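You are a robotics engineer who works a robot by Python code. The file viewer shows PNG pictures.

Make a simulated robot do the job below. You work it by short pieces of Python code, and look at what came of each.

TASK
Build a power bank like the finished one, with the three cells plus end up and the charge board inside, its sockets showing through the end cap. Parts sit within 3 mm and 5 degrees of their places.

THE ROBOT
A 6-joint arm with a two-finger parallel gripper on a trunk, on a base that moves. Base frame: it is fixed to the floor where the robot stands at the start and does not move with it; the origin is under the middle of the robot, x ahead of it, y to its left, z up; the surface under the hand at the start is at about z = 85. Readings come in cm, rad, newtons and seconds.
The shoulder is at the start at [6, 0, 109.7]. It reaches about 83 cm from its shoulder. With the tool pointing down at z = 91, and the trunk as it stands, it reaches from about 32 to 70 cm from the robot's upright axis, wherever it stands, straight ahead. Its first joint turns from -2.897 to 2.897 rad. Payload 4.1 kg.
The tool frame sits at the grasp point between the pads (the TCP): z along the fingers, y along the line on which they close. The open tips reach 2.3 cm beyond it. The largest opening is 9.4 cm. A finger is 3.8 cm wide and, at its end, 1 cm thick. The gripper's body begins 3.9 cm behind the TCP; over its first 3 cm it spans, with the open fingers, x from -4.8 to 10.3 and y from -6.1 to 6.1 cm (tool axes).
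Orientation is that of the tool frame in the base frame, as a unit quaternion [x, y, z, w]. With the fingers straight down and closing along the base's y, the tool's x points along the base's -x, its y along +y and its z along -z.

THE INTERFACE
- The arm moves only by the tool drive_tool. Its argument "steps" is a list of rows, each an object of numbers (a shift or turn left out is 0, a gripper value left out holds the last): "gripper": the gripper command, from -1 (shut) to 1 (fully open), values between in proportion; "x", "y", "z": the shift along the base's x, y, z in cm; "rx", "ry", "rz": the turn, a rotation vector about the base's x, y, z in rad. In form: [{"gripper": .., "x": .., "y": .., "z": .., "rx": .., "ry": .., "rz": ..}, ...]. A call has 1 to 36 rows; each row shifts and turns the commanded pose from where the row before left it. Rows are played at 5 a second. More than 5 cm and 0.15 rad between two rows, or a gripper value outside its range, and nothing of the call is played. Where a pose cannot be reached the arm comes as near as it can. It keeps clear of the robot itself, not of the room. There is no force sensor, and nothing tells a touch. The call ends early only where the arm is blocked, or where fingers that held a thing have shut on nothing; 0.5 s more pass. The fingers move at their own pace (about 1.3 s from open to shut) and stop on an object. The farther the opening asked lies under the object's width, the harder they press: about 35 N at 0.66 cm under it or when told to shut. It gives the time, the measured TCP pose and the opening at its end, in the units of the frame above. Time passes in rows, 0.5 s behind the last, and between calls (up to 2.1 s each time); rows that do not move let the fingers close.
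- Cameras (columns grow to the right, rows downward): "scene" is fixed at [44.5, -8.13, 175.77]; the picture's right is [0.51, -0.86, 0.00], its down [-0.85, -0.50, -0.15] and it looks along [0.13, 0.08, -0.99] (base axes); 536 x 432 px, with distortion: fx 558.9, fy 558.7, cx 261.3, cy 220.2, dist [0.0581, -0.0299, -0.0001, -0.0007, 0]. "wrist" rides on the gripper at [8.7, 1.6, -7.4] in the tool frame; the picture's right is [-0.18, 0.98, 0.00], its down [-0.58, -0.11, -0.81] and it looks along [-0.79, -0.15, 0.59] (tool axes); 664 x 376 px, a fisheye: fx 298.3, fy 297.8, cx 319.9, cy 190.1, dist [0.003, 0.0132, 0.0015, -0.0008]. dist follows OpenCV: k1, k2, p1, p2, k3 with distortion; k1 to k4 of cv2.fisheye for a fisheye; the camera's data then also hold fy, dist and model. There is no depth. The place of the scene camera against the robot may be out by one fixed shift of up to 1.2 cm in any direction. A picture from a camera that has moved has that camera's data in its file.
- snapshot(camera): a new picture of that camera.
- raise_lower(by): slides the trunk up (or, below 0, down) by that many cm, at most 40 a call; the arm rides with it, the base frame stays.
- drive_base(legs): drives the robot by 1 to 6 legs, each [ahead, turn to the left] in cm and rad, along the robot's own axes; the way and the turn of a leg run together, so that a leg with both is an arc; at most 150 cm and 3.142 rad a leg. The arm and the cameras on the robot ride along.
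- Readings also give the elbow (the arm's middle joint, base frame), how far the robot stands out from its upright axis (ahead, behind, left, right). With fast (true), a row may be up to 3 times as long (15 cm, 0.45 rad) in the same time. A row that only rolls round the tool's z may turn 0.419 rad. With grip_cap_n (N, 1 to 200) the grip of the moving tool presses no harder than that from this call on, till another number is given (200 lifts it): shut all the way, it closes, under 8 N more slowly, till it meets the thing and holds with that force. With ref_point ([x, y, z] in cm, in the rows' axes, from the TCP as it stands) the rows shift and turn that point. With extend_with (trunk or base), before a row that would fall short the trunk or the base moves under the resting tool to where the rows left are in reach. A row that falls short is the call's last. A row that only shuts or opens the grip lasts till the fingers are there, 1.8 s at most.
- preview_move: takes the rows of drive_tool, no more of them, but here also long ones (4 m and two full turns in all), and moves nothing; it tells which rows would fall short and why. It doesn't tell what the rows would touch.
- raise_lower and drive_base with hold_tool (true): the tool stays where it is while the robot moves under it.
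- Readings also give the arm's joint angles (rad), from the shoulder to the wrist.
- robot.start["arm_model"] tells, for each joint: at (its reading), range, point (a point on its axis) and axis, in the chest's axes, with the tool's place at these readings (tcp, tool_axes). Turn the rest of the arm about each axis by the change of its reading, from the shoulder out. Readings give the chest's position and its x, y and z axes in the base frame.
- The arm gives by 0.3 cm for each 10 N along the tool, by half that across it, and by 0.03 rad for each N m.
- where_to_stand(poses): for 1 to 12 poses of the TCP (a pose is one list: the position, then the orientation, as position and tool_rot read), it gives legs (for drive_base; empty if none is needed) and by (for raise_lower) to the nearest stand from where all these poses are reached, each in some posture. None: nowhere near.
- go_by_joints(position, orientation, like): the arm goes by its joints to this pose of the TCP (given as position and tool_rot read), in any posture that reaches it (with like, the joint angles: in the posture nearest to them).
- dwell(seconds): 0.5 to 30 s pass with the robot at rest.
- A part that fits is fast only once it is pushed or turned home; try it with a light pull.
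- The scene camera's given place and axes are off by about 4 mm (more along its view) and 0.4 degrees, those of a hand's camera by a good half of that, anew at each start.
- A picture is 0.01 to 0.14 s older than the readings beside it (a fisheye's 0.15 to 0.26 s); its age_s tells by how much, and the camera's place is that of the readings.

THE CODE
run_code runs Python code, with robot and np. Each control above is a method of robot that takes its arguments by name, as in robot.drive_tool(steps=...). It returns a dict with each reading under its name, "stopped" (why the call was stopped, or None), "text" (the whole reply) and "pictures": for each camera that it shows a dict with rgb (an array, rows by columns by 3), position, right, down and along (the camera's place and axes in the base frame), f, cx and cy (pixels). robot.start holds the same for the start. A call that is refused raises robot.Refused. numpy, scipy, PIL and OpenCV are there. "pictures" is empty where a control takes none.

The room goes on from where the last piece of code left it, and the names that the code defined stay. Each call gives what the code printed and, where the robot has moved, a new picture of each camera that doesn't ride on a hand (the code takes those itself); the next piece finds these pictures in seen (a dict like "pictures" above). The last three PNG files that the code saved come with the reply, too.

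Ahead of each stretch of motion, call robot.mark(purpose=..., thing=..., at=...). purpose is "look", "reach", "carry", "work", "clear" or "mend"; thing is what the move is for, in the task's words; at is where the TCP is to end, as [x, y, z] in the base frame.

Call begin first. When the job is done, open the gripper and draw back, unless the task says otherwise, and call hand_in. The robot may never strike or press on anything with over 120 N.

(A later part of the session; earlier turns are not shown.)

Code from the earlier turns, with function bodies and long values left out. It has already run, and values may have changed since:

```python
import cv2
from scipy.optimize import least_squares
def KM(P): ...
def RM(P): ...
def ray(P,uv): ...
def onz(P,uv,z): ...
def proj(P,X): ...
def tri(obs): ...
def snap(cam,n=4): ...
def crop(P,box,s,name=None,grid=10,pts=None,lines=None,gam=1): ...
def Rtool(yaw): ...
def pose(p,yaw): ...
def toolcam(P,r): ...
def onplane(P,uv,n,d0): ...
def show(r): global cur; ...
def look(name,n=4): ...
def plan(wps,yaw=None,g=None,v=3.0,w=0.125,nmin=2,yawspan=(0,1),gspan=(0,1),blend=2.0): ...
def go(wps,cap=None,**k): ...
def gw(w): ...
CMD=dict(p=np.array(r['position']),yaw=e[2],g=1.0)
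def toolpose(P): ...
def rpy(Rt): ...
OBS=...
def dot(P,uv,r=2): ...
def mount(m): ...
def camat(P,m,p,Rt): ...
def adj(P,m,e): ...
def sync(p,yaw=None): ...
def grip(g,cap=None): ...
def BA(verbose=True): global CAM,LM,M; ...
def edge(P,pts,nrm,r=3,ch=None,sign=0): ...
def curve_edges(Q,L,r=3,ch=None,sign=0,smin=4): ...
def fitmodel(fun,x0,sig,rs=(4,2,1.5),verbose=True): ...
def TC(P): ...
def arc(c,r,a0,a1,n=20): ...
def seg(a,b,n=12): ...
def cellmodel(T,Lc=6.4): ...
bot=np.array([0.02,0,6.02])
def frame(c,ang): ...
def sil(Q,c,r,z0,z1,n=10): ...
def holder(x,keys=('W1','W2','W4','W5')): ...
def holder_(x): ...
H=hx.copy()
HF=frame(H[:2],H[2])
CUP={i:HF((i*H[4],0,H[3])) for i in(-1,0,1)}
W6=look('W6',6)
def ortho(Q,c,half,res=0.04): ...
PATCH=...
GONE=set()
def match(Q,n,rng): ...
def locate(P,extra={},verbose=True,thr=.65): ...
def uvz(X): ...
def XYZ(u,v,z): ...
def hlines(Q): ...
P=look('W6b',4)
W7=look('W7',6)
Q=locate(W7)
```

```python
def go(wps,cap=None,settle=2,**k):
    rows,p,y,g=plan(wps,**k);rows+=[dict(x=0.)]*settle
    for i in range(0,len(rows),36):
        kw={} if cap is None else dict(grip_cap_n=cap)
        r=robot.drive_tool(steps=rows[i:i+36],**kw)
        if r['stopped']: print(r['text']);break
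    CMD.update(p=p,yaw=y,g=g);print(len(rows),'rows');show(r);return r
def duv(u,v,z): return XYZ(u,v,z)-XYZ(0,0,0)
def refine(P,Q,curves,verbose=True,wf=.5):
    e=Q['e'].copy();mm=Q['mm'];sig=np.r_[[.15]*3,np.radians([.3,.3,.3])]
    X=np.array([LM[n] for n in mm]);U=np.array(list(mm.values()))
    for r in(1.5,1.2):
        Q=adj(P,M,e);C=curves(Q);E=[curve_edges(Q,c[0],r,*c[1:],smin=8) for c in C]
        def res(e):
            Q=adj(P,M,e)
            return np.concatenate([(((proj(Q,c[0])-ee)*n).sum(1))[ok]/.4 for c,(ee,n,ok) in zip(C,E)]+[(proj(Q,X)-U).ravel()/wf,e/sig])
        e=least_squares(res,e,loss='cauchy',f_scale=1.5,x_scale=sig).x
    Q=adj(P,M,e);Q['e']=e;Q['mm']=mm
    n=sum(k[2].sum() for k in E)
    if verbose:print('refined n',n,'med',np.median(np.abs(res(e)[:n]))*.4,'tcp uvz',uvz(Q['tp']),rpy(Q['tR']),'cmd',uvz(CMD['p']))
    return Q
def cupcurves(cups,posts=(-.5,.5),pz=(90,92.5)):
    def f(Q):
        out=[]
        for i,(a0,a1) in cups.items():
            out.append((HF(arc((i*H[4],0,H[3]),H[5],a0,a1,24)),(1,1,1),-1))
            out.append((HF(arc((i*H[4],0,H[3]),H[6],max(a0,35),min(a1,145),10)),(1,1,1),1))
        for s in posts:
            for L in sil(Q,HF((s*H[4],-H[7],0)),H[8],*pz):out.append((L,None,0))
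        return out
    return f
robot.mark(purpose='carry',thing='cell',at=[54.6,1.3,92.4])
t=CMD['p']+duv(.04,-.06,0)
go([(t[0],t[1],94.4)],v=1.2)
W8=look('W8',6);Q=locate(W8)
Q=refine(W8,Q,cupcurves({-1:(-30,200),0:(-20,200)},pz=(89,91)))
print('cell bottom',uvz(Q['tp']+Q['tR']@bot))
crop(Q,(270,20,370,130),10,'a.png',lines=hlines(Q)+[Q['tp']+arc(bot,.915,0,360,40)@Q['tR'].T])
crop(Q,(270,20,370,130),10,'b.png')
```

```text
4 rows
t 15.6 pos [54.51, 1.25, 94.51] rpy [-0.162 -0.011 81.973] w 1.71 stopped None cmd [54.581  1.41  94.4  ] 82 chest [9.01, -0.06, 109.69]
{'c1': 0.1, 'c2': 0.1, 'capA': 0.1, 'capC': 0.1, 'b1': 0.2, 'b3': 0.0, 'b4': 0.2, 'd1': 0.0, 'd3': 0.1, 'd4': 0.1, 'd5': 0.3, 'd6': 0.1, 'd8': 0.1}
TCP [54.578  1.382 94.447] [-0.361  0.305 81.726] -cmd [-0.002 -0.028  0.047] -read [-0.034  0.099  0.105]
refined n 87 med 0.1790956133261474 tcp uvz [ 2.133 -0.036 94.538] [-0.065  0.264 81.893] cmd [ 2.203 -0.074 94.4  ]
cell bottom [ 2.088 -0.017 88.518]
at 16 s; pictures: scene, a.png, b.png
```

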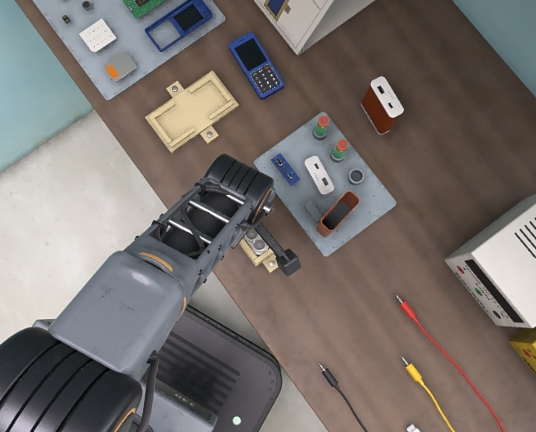

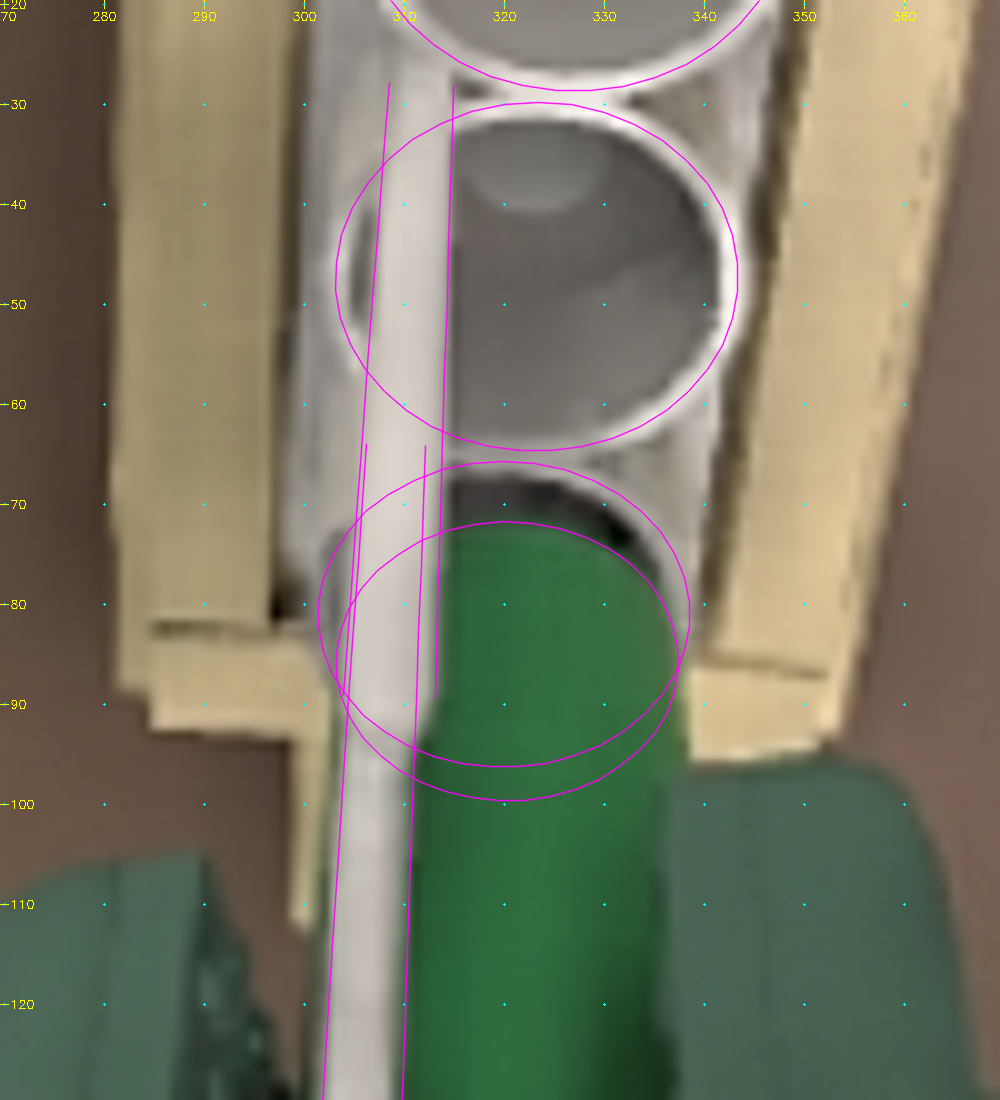

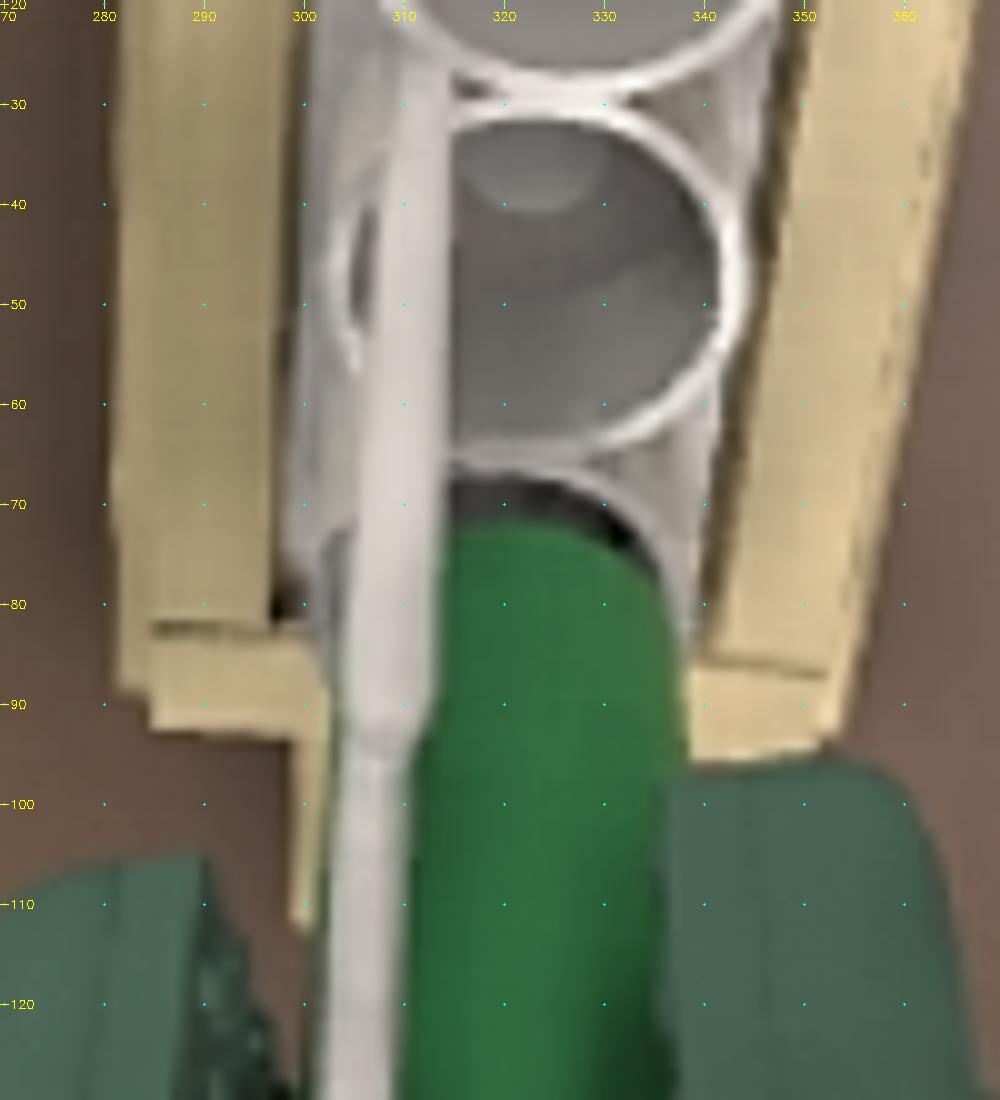

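```python
def down(z,v=.6,settle=0):
    return go([(CMD['p'][0],CMD['p'][1],z)],v=v,settle=settle)
r=down(93.3)
if r['position'][2]-93.3<.35:
    robot.mark(purpose='work',thing='cell',at=[54.6,1.3,92.3])
    r=down(91.85,settle=2)
W9=look('W9',6);Q=locate(W9)
Q=refine(W9,Q,cupcurves({-1:(-30,200),0:(10,200)},pz=(89,91)))
print('cell bottom',uvz(Q['tp']+Q['tR']@bot))
crop(Q,(250,20,390,210),6,'a.png')
```

```text
2 rows
t 16.3 pos [54.55, 1.3, 93.36] rpy [-0.162 -0.011 81.973] w 1.71 stopped None cmd [54.581  1.41  93.3  ] 82 chest [9.03, -0.05, 109.69]
6 rows
t 17.6 pos [54.6, 1.45, 92.37] rpy [-0.162 -0.011 81.973] w 1.71 stopped None cmd [54.581  1.41  91.85 ] 82 chest [8.97, -0.06, 109.7]
{'c1': 0.1, 'cup3': 0.0, 'tabA': 3.3, 'capA': 0.0, 'capC': 0.1, 'b1': 0.1, 'b3': 0.2, 'b4': 0.3, 'd1': 0.2, 'd3': 0.1, 'd4': 0.2, 'd5': 0.3, 'd6': 0.1, 'd8': 0.2}
TCP [54.593  1.464 92.138] [-0.621  0.427 81.596] -cmd [0.012 0.053 0.288] -read [ 0.004  0.004 -0.059]
refined n 89 med 0.24661743566559885 tcp uvz [ 2.212 -0.062 92.256] [-0.231  0.399 81.735] cmd [ 2.203 -0.074 91.85 ]
cell bottom [ 2.159 -0.022 86.237]
at 18 s; pictures: scene, a.png
```

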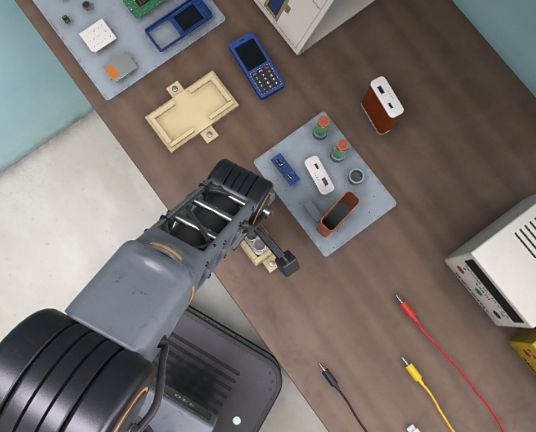

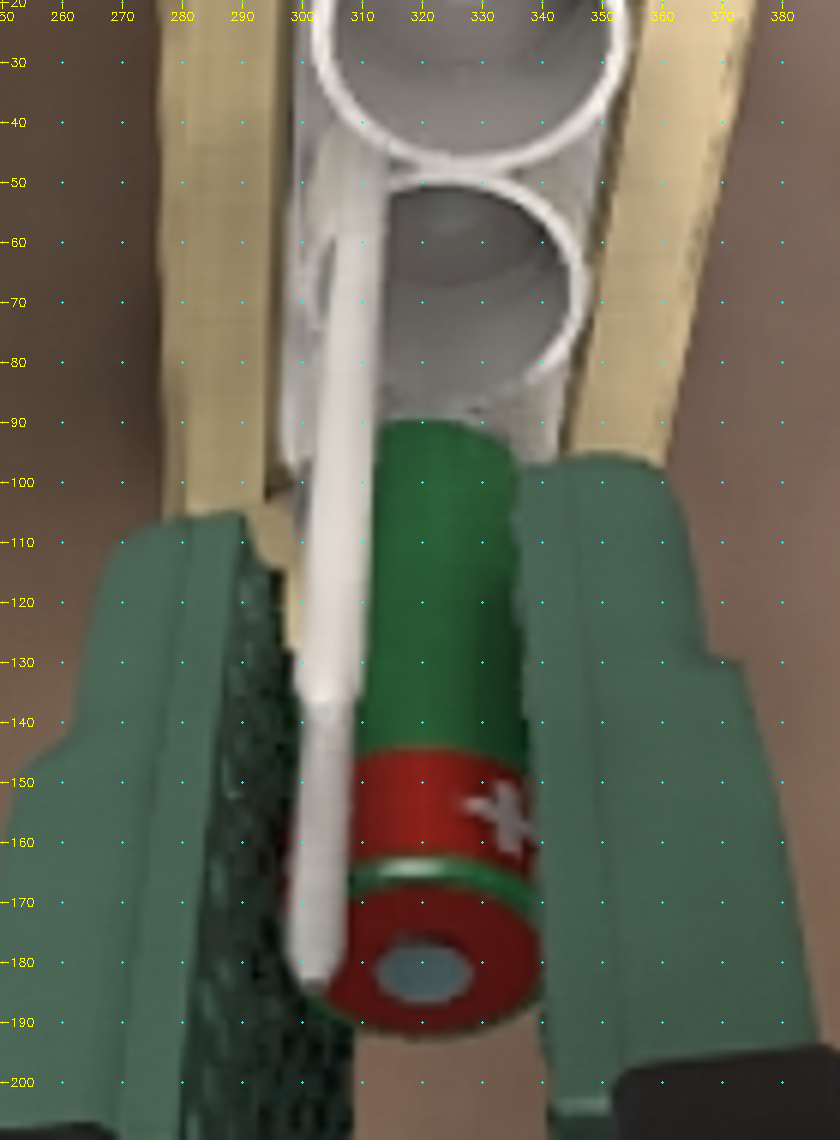

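```python
down(91.5);down(92.5,settle=2)
W10=look('W10',6);Q=locate(W10)
crop(Q,(250,20,390,210),6,'a.png',lines=hlines(Q)[:2])
Q=refine(W10,Q,cupcurves({-1:(-30,200),0:(10,200)},pz=(89,91)))
print('cell bottom',uvz(Q['tp']+Q['tR']@bot))
```

```text
2 rows
t 20.0 pos [54.61, 1.43, 92.34] rpy [-0.323 -0.023 81.812] w 1.71 stopped None cmd [54.581  1.41  91.5  ] 82 chest [8.98, 0.09, 109.68]
4 rows
t 20.9 pos [54.65, 1.31, 92.58] rpy [-0.162 -0.011 81.973] w 1.71 stopped None cmd [54.581  1.41  92.5  ] 82 chest [8.96, -0.07, 109.75]
{'c1': 0.1, 'cup3': 0.1, 'tabA': 3.0, 'capA': 0.0, 'capC': 0.1, 'b1': 0.2, 'b3': 0.1, 'b4': 0.2, 'd1': 0.1, 'd3': 0.2, 'd4': 0.4, 'd5': 0.3, 'd6': 0.0, 'd8': 0.3}
TCP [54.603  1.451 92.317] [-0.549  0.447 81.584] -cmd [ 0.022  0.04  -0.183] -read [-0.076  0.09  -0.128]
refined n 89 med 0.2508418302190214 tcp uvz [ 2.205 -0.042 92.44 ] [-0.122  0.46  81.774] cmd [ 2.203 -0.074 92.5  ]
cell bottom [ 2.142 -0.012 86.421]
at 21 s; pictures: scene, a.png
```

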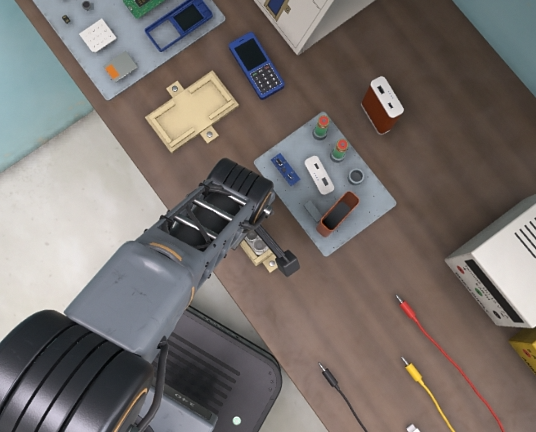

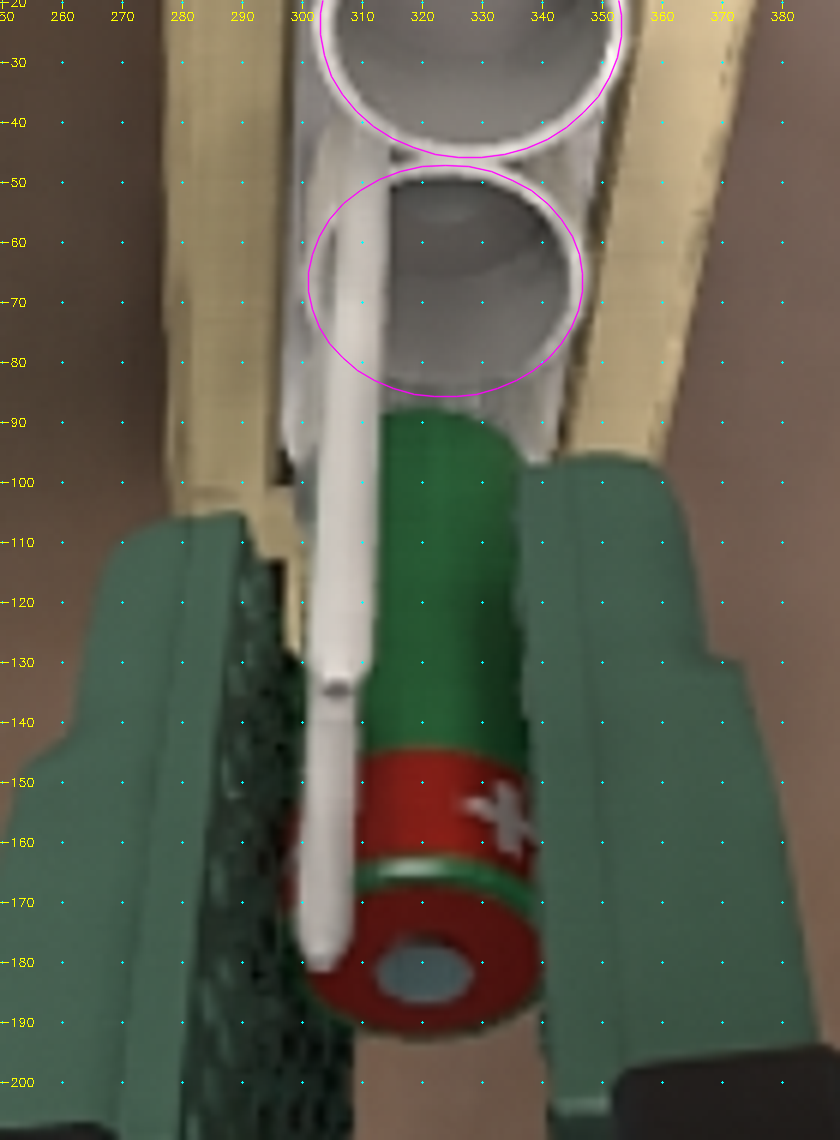

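```python
down(92.1)
robot.mark(purpose='clear',thing='cell',at=[54.6,1.4,98])
grip(gw(3.6))
robot.mark(purpose='reach',thing='cell',at=[72.65,-6.13,91.2])
p=CMD['p']
go([(p[0],p[1],98.6),(72.72,-6.11,97),(72.72,-6.11,91.2)],yaw=66.9,yawspan=(.25,.7),blend=2.2,v=2.8,settle=2)
W11=look('W11');Q=locate(W11)
print('c2 in tool',Q['tR'].T@(LM['c2']-Q['tp']))
crop(Q,(0,0,664,376),2,'a.png',grid=0,pts=proj(Q,[LM['c2'],XYZ(2.1,0,92.75)]))
```

```text
2 rows
t 21.5 pos [54.48, 1.3, 92.37] rpy [-0.237 -0.098 81.887] w 1.71 stopped None cmd [54.581  1.41  92.1  ] 82 chest [8.94, -0.06, 109.77]
t 22.3 pos [54.59, 1.16, 92.1] rpy [-0.162 -0.011 82.135] w 3.59 stopped None cmd [54.581  1.41  92.1  ] 82 chest [8.95, -0.07, 109.76]
17 rows
t 25.8 pos [72.65, -6.1, 91.31] rpy [ 0.254 -0.031 67.253] w 3.59 stopped None cmd [72.72 -6.11 91.2 ] 66.9 chest [8.95, -0.08, 109.76]
{'c2': 0.2, 's1': 0.1, 'tabA': 0.2, 'tabB': 0.1, 'capA': 0.2, 'capC': 0.2, 'b3': 0.6, 'b4': 0.3, 'd3': 0.5, 'd4': 0.1, 'd5': 0.1, 'd6': 0.3, 'd8': 0.2}
TCP [72.713 -6.099 91.252] [ 0.173  0.164 67.225] -cmd [-0.007  0.011  0.052] -read [-0.019 -0.021  0.025]
c2 in tool [ 0.055  0.048 -0.399]
at 26 s; pictures: scene, a.png
```

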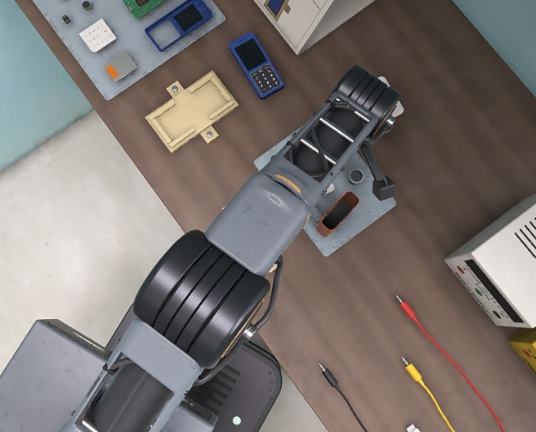

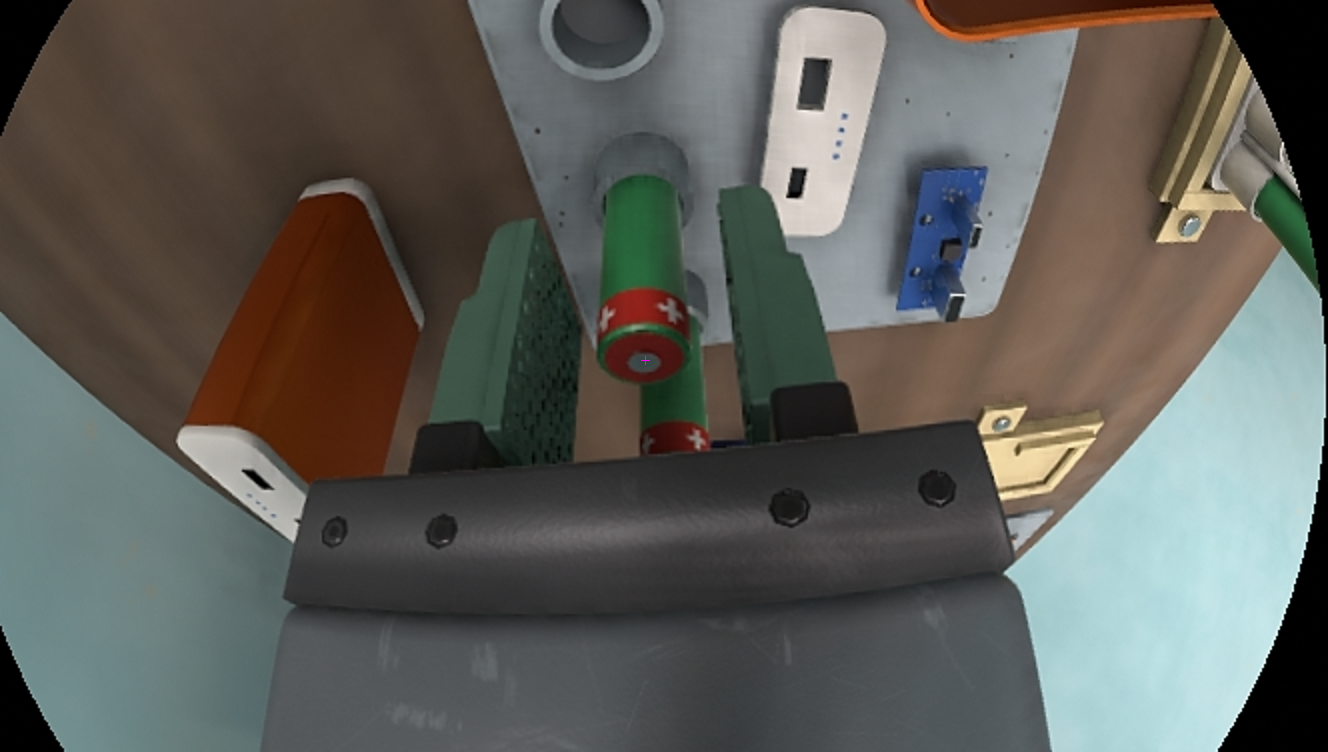

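```python
Q11=Q
go([CMD['p']+duv(-.65,-.04,0)],g=gw(2.6),settle=0)
grip(-1)
GONE|={'c2','cup1','tabA','tabB','s1'}
robot.mark(purpose='carry',thing='cell',at=[53.55,-1.2,92.3])
p=CMD['p'];t=XYZ(-.6+.06,0,100.4)
go([(p[0],p[1],98),(t[0]+5,t[1]-1.3,100.5),t],yaw=66.75,blend=2.5,v=2.8)
W12=look('W12',6);Q=locate(W12)
Q=refine(W12,Q,cupcurves({-1:(-30,100),0:(-20,200)},pz=(90.5,93)))
T=TC(W12);fun=cellmodel(T,6.32)
x=fitmodel(fun,[-.6,0,-.3,-.6,0,.915],[.2,.05,.02,.2,.1,.02]);bot=np.array([x[3],x[4],x[2]+6.32])
print('cell bottom',uvz(Q['tp']+Q['tR']@bot))
crop(T,(270,55,370,205),6,'a.png',lines=[c[1] for c in fun(x)])
crop(Q,(270,0,370,130),8,'b.png',lines=hlines(Q))
```

```text
2 rows
t 26.8 pos [72.32, -6.94, 91.32] rpy [ 0.254 -0.031 66.84 ] w 2.57 stopped None cmd [72.427 -6.691 91.2  ] 66.9 chest [8.95, -0.08, 109.76]
t 27.6 pos [72.31, -6.77, 91.15] rpy [ 0.254 -0.031 66.84 ] w 1.73 stopped None cmd [72.427 -6.691 91.2  ] 66.9 chest [8.96, -0.08, 109.76]
15 rows
t 30.7 pos [53.42, -1.24, 100.38] rpy [ 0.096 -0.063 66.84 ] w 1.73 stopped None cmd [ 53.566  -1.139 100.4  ] 66.75 chest [8.96, -0.07, 109.76]
{'c1': 0.1, 'cup2': 0.3, 'cup3': 0.2, 'capA': 0.1, 'capC': 0.0, 'b1': 0.1, 'b3': 0.0, 'b4': 0.0, 'd3': 0.1, 'd4': 0.2, 'd5': 0.3, 'd6': 0.1, 'd8': 0.4}
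TCP [ 53.476  -1.256 100.542] [ 0.229  0.338 66.728] -cmd [-0.09  -0.118  0.142] -read [-0.076 -0.009  0.113]
refined n 96 med 0.09506729896496031 tcp uvz [ -0.662  -0.068 100.498] [ 0.108  0.28  66.606] cmd [ -0.54   0.   100.4 ]
n 60 med 0.16 x [-0.514 -0.009 -0.296 -0.721 -0.035  0.874] sd [0.028 0.009 0.02  0.018 0.007 0.006]
cell bottom [ 0.03  -0.043 94.471]
at 31 s; pictures: scene, a.png, b.png
```

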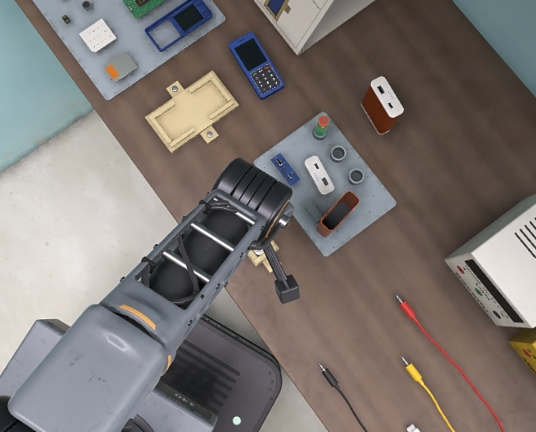

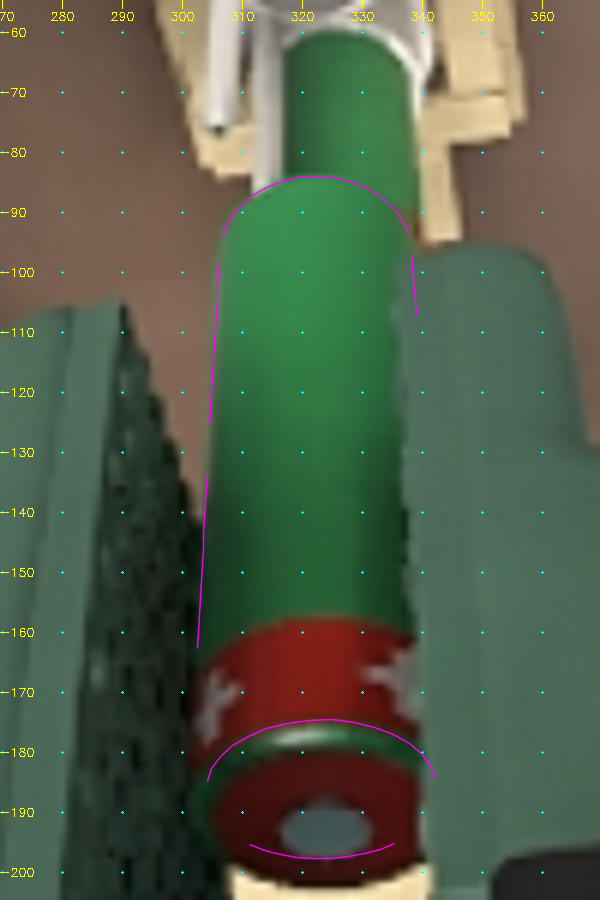

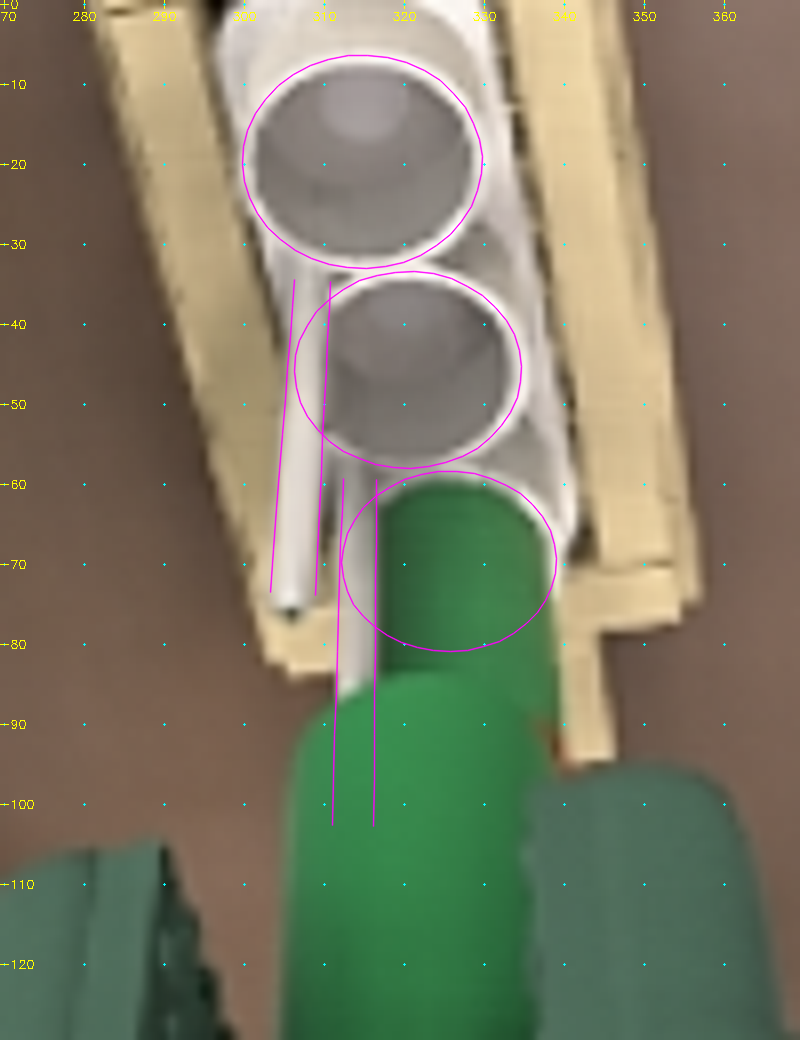

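```python
Q12=Q
nub=onplane(T,(324,193.3),(0,0,1),-.4)[0];print(nub, onplane(T,(320,181.7),(0,0,1),-.4)[0])
def cellfit(T,nub):
    f0=cellmodel(T,6.32);fun=lambda x:[(c[0],c[1]) if i==0 else c for i,c in enumerate(f0(x)) if i!=3]
    x=fitmodel(fun,[nub[0],nub[1],nub[2]+.1,nub[0],0,.915],[.1,.05,.02,.2,.05,.002],rs=(2.5,1.5,1.2))
    return x,fun
x,fun=cellfit(T,nub);bot=np.array([x[3],x[4],x[2]+6.32])
print('cell bottom',uvz(Q['tp']+Q['tR']@bot),'top',uvz(Q['tp']+Q['tR']@x[:3]))
print('pad tip',uvz(Q['tp']+Q['tR']@np.array([-1.7,-.865,2.3])),uvz(Q['tp']+Q['tR']@np.array([.4,-.865,2.3])))
crop(T,(270,55,370,215),6,'a.png',lines=[c[1] for c in fun(x)])
```

```text
[-0.837 -0.031 -0.4  ] [-0.046 -0.049 -0.4  ]
n 63 med 0.12 x [-0.867 -0.035 -0.304 -0.752 -0.014  0.915] sd [0.025 0.009 0.018 0.014 0.006 0.002]
cell bottom [ 0.06  -0.064 94.478] top [  0.206  -0.03  100.798]
pad tip [ 1.025  0.797 98.188] [-1.075  0.791 98.199]
at 31 s; pictures: a.png
```

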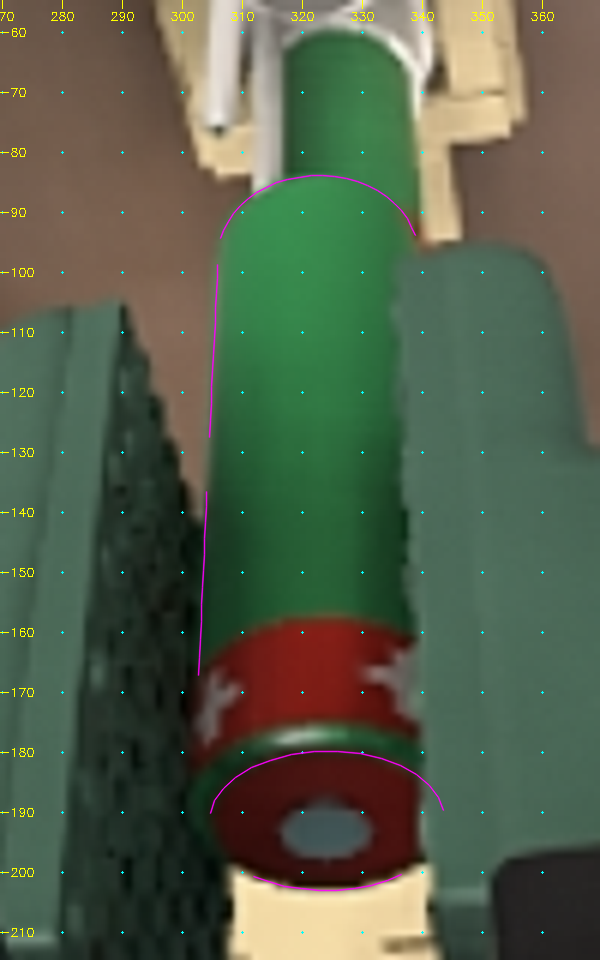

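```python
t=CMD['p']+duv(-.07,.14,0)
go([(t[0],t[1],99.9),(t[0],t[1],95.5)],v=1.3,blend=.3)
W13=look('W13',6);Q=locate(W13)
Q=refine(W13,Q,cupcurves({-1:(-30,200),0:(70,200)},posts=(-.5,),pz=(89,92)))
print('cell bottom',uvz(Q['tp']+Q['tR']@bot),'top',uvz(Q['tp']+Q['tR']@x[:3]))
print('pad tip',uvz(Q['tp']+Q['tR']@np.array([-1.7,-.865,2.3])),uvz(Q['tp']+Q['tR']@np.array([.4,-.865,2.3])))
crop(Q,(260,20,380,160),7,'b.png',lines=hlines(Q)[:2]+[Q['tp']+arc(bot,.915,-80,100,40)@Q['tR'].T])
```

```text
8 rows
t 32.4 pos [53.56, -1.33, 95.68] rpy [ 0.254 -0.031 66.84 ] w 1.73 stopped None cmd [53.667 -1.258 95.5  ] 66.75 chest [8.95, -0.07, 109.76]
{'c1': 0.2, 'cup3': 0.2, 'capA': 0.2, 'capC': 0.1, 'b1': 0.1, 'b3': 0.3, 'b4': 0.3, 'd3': 0.2, 'd4': 0.2, 'd5': 0.4, 'd7': 0.3, 'd8': 0.1}
TCP [53.646 -1.373 95.556] [-0.016  0.401 66.668] -cmd [-0.021 -0.115  0.056] -read [-0.066 -0.01   0.207]
refined n 88 med 0.2056483373946475 tcp uvz [-0.725  0.193 95.594] [ 0.149  0.381 66.654] cmd [-0.61  0.14 95.5 ]
cell bottom [-0.014  0.193 89.572] top [ 0.144  0.231 95.891]
pad tip [ 0.958  1.055 93.28 ] [-1.142  1.051 93.294]
at 32 s; pictures: scene, b.png
```

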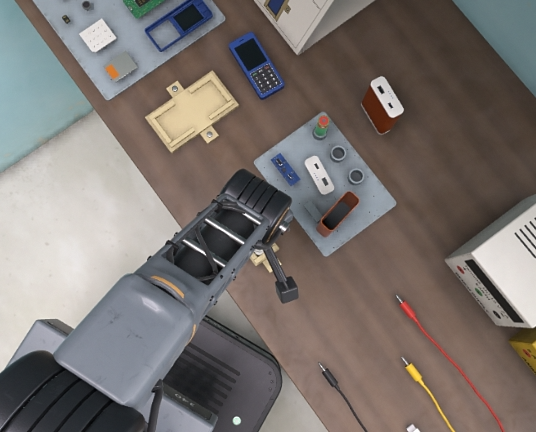

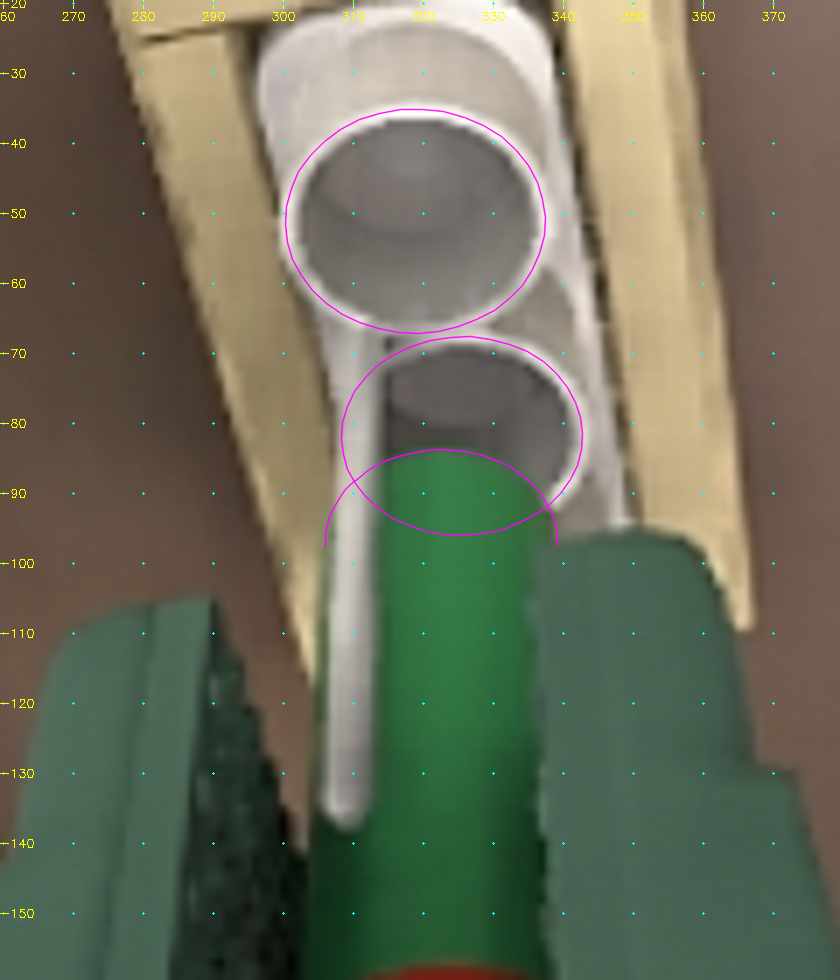

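```python
t=CMD['p']+duv(0,-.16,0)
go([(t[0],t[1],94.3)],v=.8)
W14=look('W14',6);Q=locate(W14)
Q=refine(W14,Q,cupcurves({-1:(-30,200),0:(100,200)},posts=(-.5,),pz=(89,92)))
print('cell bottom',uvz(Q['tp']+Q['tR']@bot),'top',uvz(Q['tp']+Q['tR']@x[:3]))
crop(Q,(280,30,370,130),9,'b.png',lines=hlines(Q)[:1])
```

```text
4 rows
t 33.4 pos [53.43, -1.37, 94.33] rpy [ 0.254 -0.031 66.84 ] w 1.73 stopped None cmd [53.52  -1.195 94.3  ] 66.75 chest [8.96, -0.07, 109.76]
{'cup3': 0.1, 'capA': 0.1, 'capC': 0.1, 'b1': 0.3, 'b3': 0.1, 'b4': 0.2, 'd3': 0.1, 'd4': 0.4, 'd5': 0.2, 'd7': 0.2, 'd8': 0.0}
TCP [53.466 -1.296 94.374] [ 0.11   0.443 66.675] -cmd [-0.054 -0.101  0.074] -read [-0.093 -0.032  0.108]
refined n 77 med 0.19345688977078931 tcp uvz [-0.729 -0.003 94.361] [ 0.165  0.309 66.652] cmd [-0.61 -0.02 94.3 ]
cell bottom [-0.01  -0.005 88.341] top [ 0.14   0.034 94.66 ]
at 33 s; pictures: scene, b.png
```

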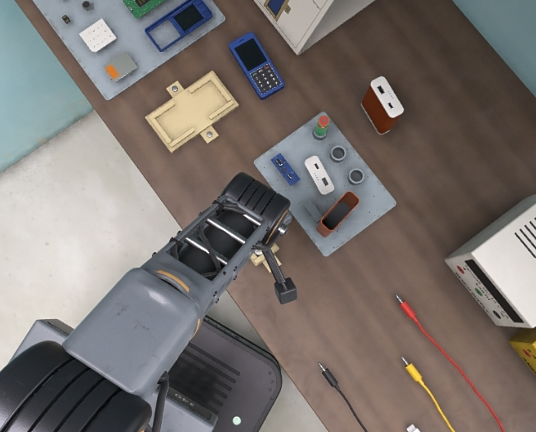

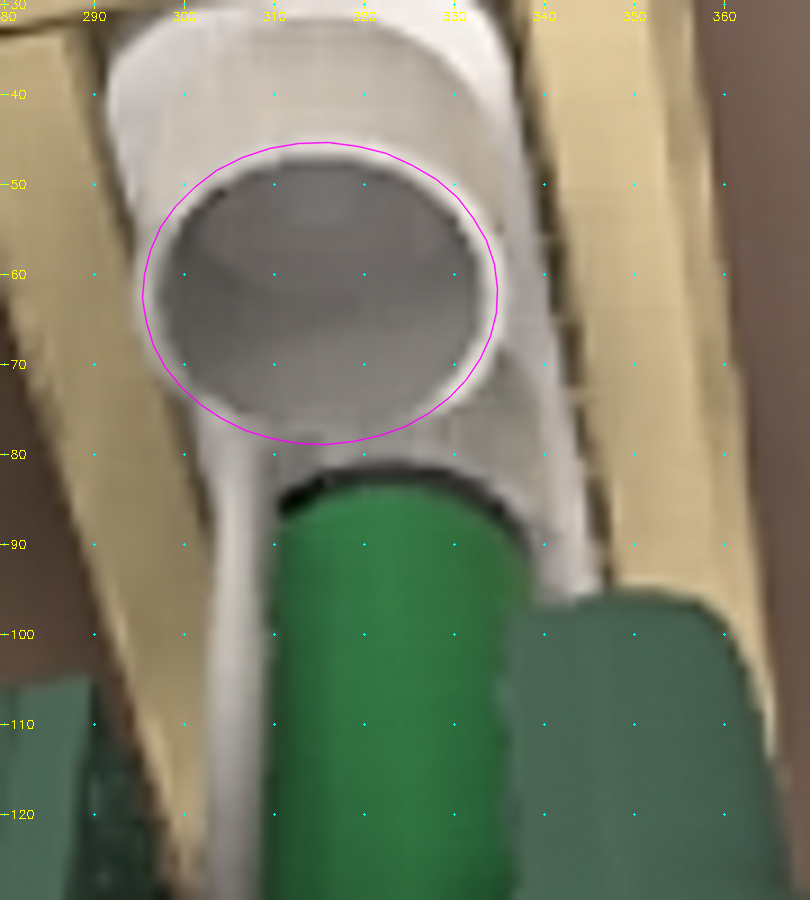

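```python
r=down(93.3)
if r['position'][2]-93.3<.35:
    t=CMD['p']+duv(-.04,0,0)
    r=go([(t[0],t[1],91.85)],v=.6,settle=0)
    if r['position'][2]<92.55:
        robot.mark(purpose='clear',thing='cell',at=[53.5,-1.2,98])
        grip(gw(3.6))
        W15=look('W15');crop(W15,(240,30,410,235),5,'b.png')
        c=LM['c1']+duv(-.95,.03,0)
        robot.mark(purpose='reach',thing='cell',at=[c[0],c[1],91.2])
        p=CMD['p']
        go([(p[0],p[1],98.6),(c[0],c[1],97),(c[0],c[1],91.2)],yaw=66.75,blend=2.2,v=2.8,settle=2)
        W16=look('W16');GONE-={'tabA','tabB','s1'};GONE|={'cup2'};Q=locate(W16);Q16=Q
        print('c1 in tool',Q['tR'].T@(LM['c1']-Q['tp']))
        crop(Q,(0,0,664,376),2,'a.png',grid=0,pts=proj(Q,[LM['c1']]))
```

```text
2 rows
t 34.3 pos [53.22, -1.27, 93.54] rpy [ 0.096 -0.063 66.84 ] w 1.73 stopped None cmd [53.52  -1.195 93.3  ] 66.75 chest [8.95, -0.08, 109.76]
4 rows
t 35.3 pos [53.56, -1.49, 92.34] rpy [ 0.096 -0.063 66.84 ] w 1.73 stopped None cmd [53.504 -1.232 91.85 ] 66.75 chest [8.98, -0.02, 109.65]
t 36.3 pos [53.49, -1.34, 91.89] rpy [ 0.254 -0.031 66.84 ] w 3.6 stopped None cmd [53.504 -1.232 91.85 ] 66.75 chest [8.97, 0.07, 109.69]
18 rows
t 40.0 pos [74.04, -2.73, 91.29] rpy [ 0.096 -0.063 66.84 ] w 3.6 stopped None cmd [74.211 -2.604 91.2  ] 66.75 chest [8.96, 0.06, 109.7]
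{'s1': 0.3, 'tabA': 0.1, 'tabB': 0.1, 'capC': 0.2, 'b3': 1.1, 'b4': 0.3, 'd4': 0.3, 'd5': 0.5, 'd6': 0.3}
TCP [74.108 -2.7   91.277] [-0.001 -0.144 66.738] -cmd [-0.103 -0.096  0.077] -read [-0.067 -0.132  0.001]
c1 in tool [-1.08  -0.027 -0.374]
at 40 s; pictures: scene, b.png, a.png
```

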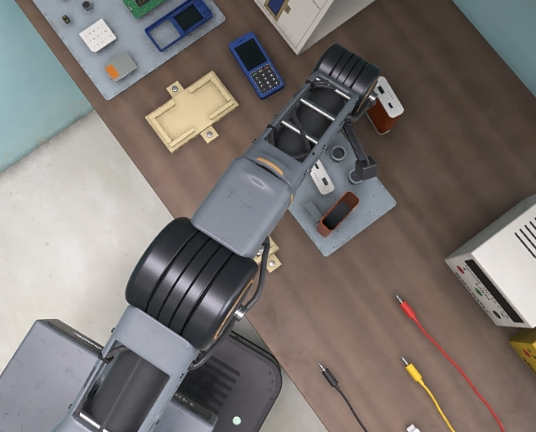

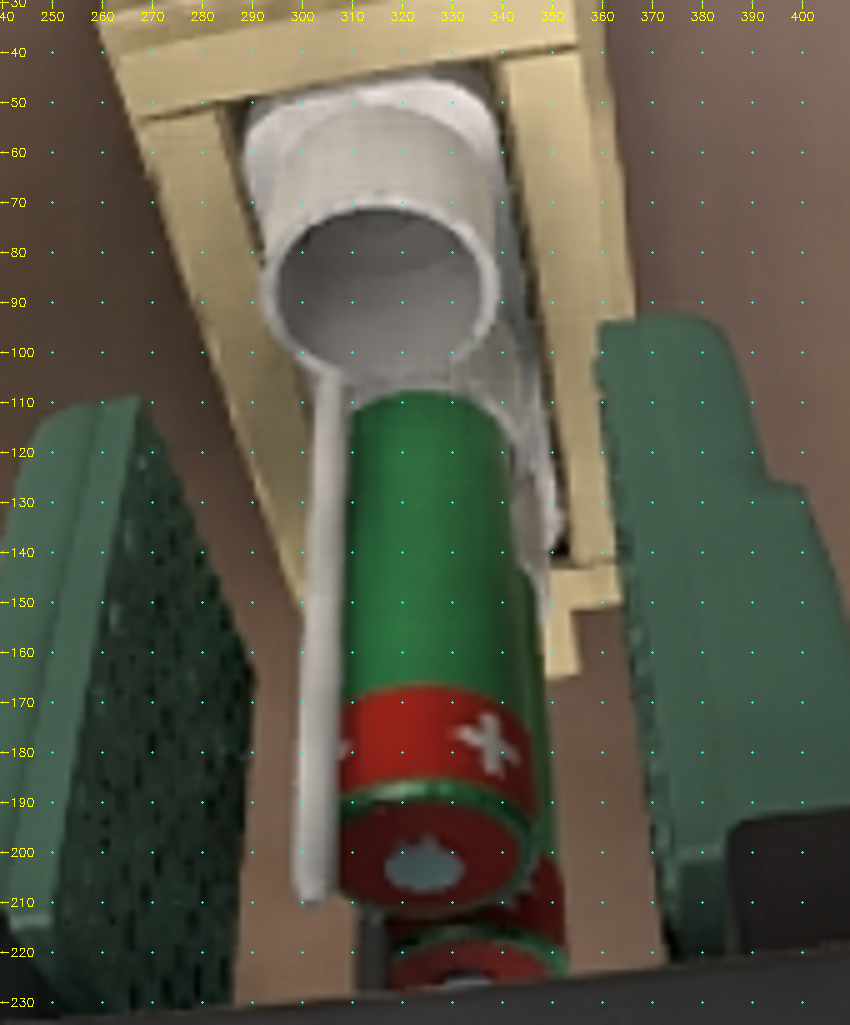

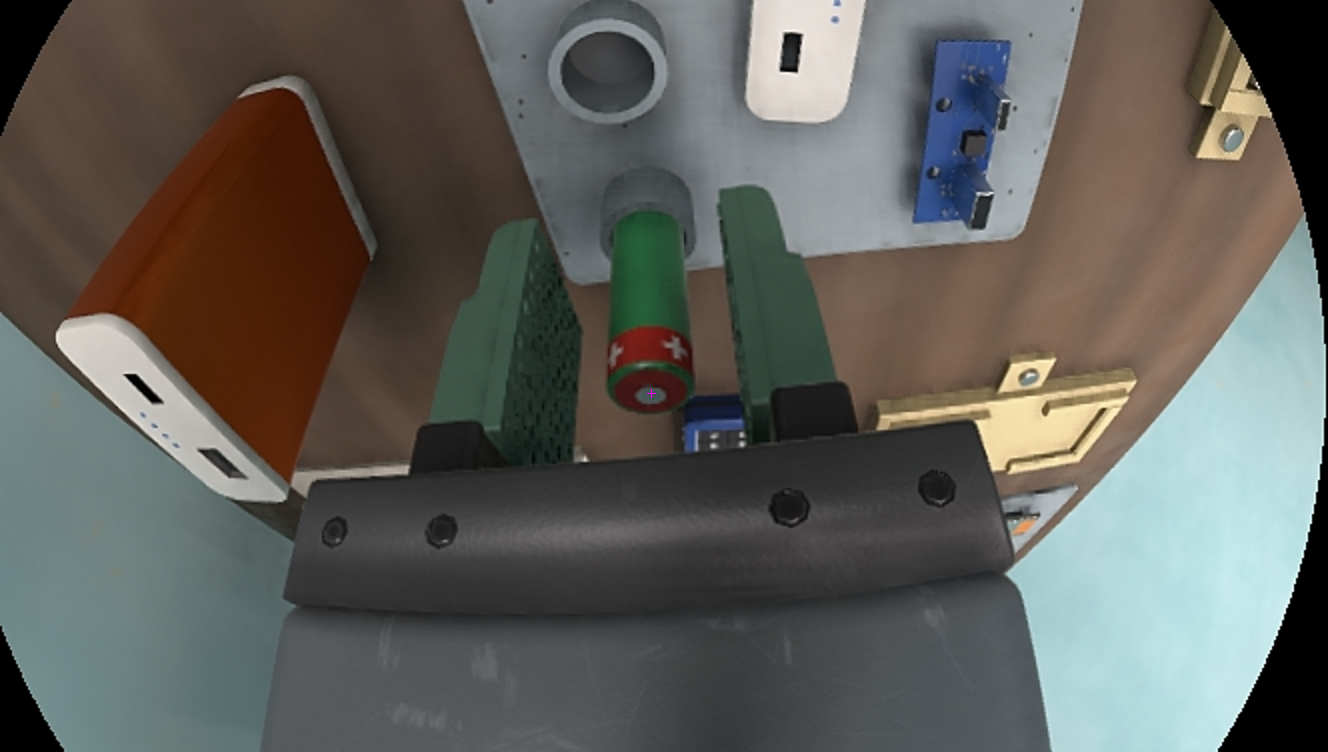

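```python
grip(-1)
GONE|={'c1','tabA','tabB','s1'}
t=XYZ(-2.1-1.08+.08,0,94.4)
robot.mark(purpose='carry',thing='cell',at=[t[0],t[1],92.3])
p=CMD['p']
go([(p[0],p[1],98),XYZ(-3.5,4,101),XYZ(-3.6,0,100.6),XYZ(-3.3,0,97),t],yaw=66.75,blend=2.2,v=2.6)
W17=look('W17',6);Q=locate(W17)
Q=refine(W17,Q,cupcurves({-1:(90,260)},posts=()))
T=TC(W17);x,fun=cellfit(T,(-1.12,-.03,-.38));bot=np.array([x[3],x[4],x[2]+6.32])
print('cell bottom',uvz(Q['tp']+Q['tR']@bot),'top',uvz(Q['tp']+Q['tR']@x[:3]))
crop(T,(270,55,370,215),6,'a.png',lines=[c[1] for c in fun(x)])
crop(Q,(280,40,370,140),9,'b.png',lines=hlines(Q)[:1])
```

```text
t 40.8 pos [74.04, -2.72, 91.29] rpy [ 0.096 -0.063 66.84 ] w 1.75 stopped None cmd [74.211 -2.604 91.2  ] 66.75 chest [8.96, 0.06, 109.7]
20 rows
t 45.1 pos [52.44, -3.71, 94.55] rpy [ 0.096 -0.063 66.84 ] w 1.74 stopped None cmd [52.555 -3.491 94.4  ] 66.75 chest [8.96, 0.06, 109.7]
{'capA': 0.1, 'capC': 0.3, 'b1': 0.5, 'b3': 0.3, 'b4': 0.2, 'd3': 0.4, 'd5': 0.3, 'd7': 0.1, 'd8': 0.3}
TCP [52.474 -3.673 94.514] [-0.1    0.181 67.037] -cmd [-0.082 -0.182  0.114] -read [-0.143 -0.022 -0.04 ]
refined n 24 med 0.09032239181319202 tcp uvz [-3.194  0.026 94.608] [ 0.223  0.45  66.746] cmd [-3.1  0.  94.4]
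n 61 med 0.11 x [-1.173 -0.01  -0.282 -1.06  -0.024  0.915] sd [0.025 0.01  0.019 0.014 0.006 0.002]
cell bottom [-2.181  0.026 88.561] top [-2.018  0.037 94.88 ]
at 45 s; pictures: scene, a.png, b.png
```

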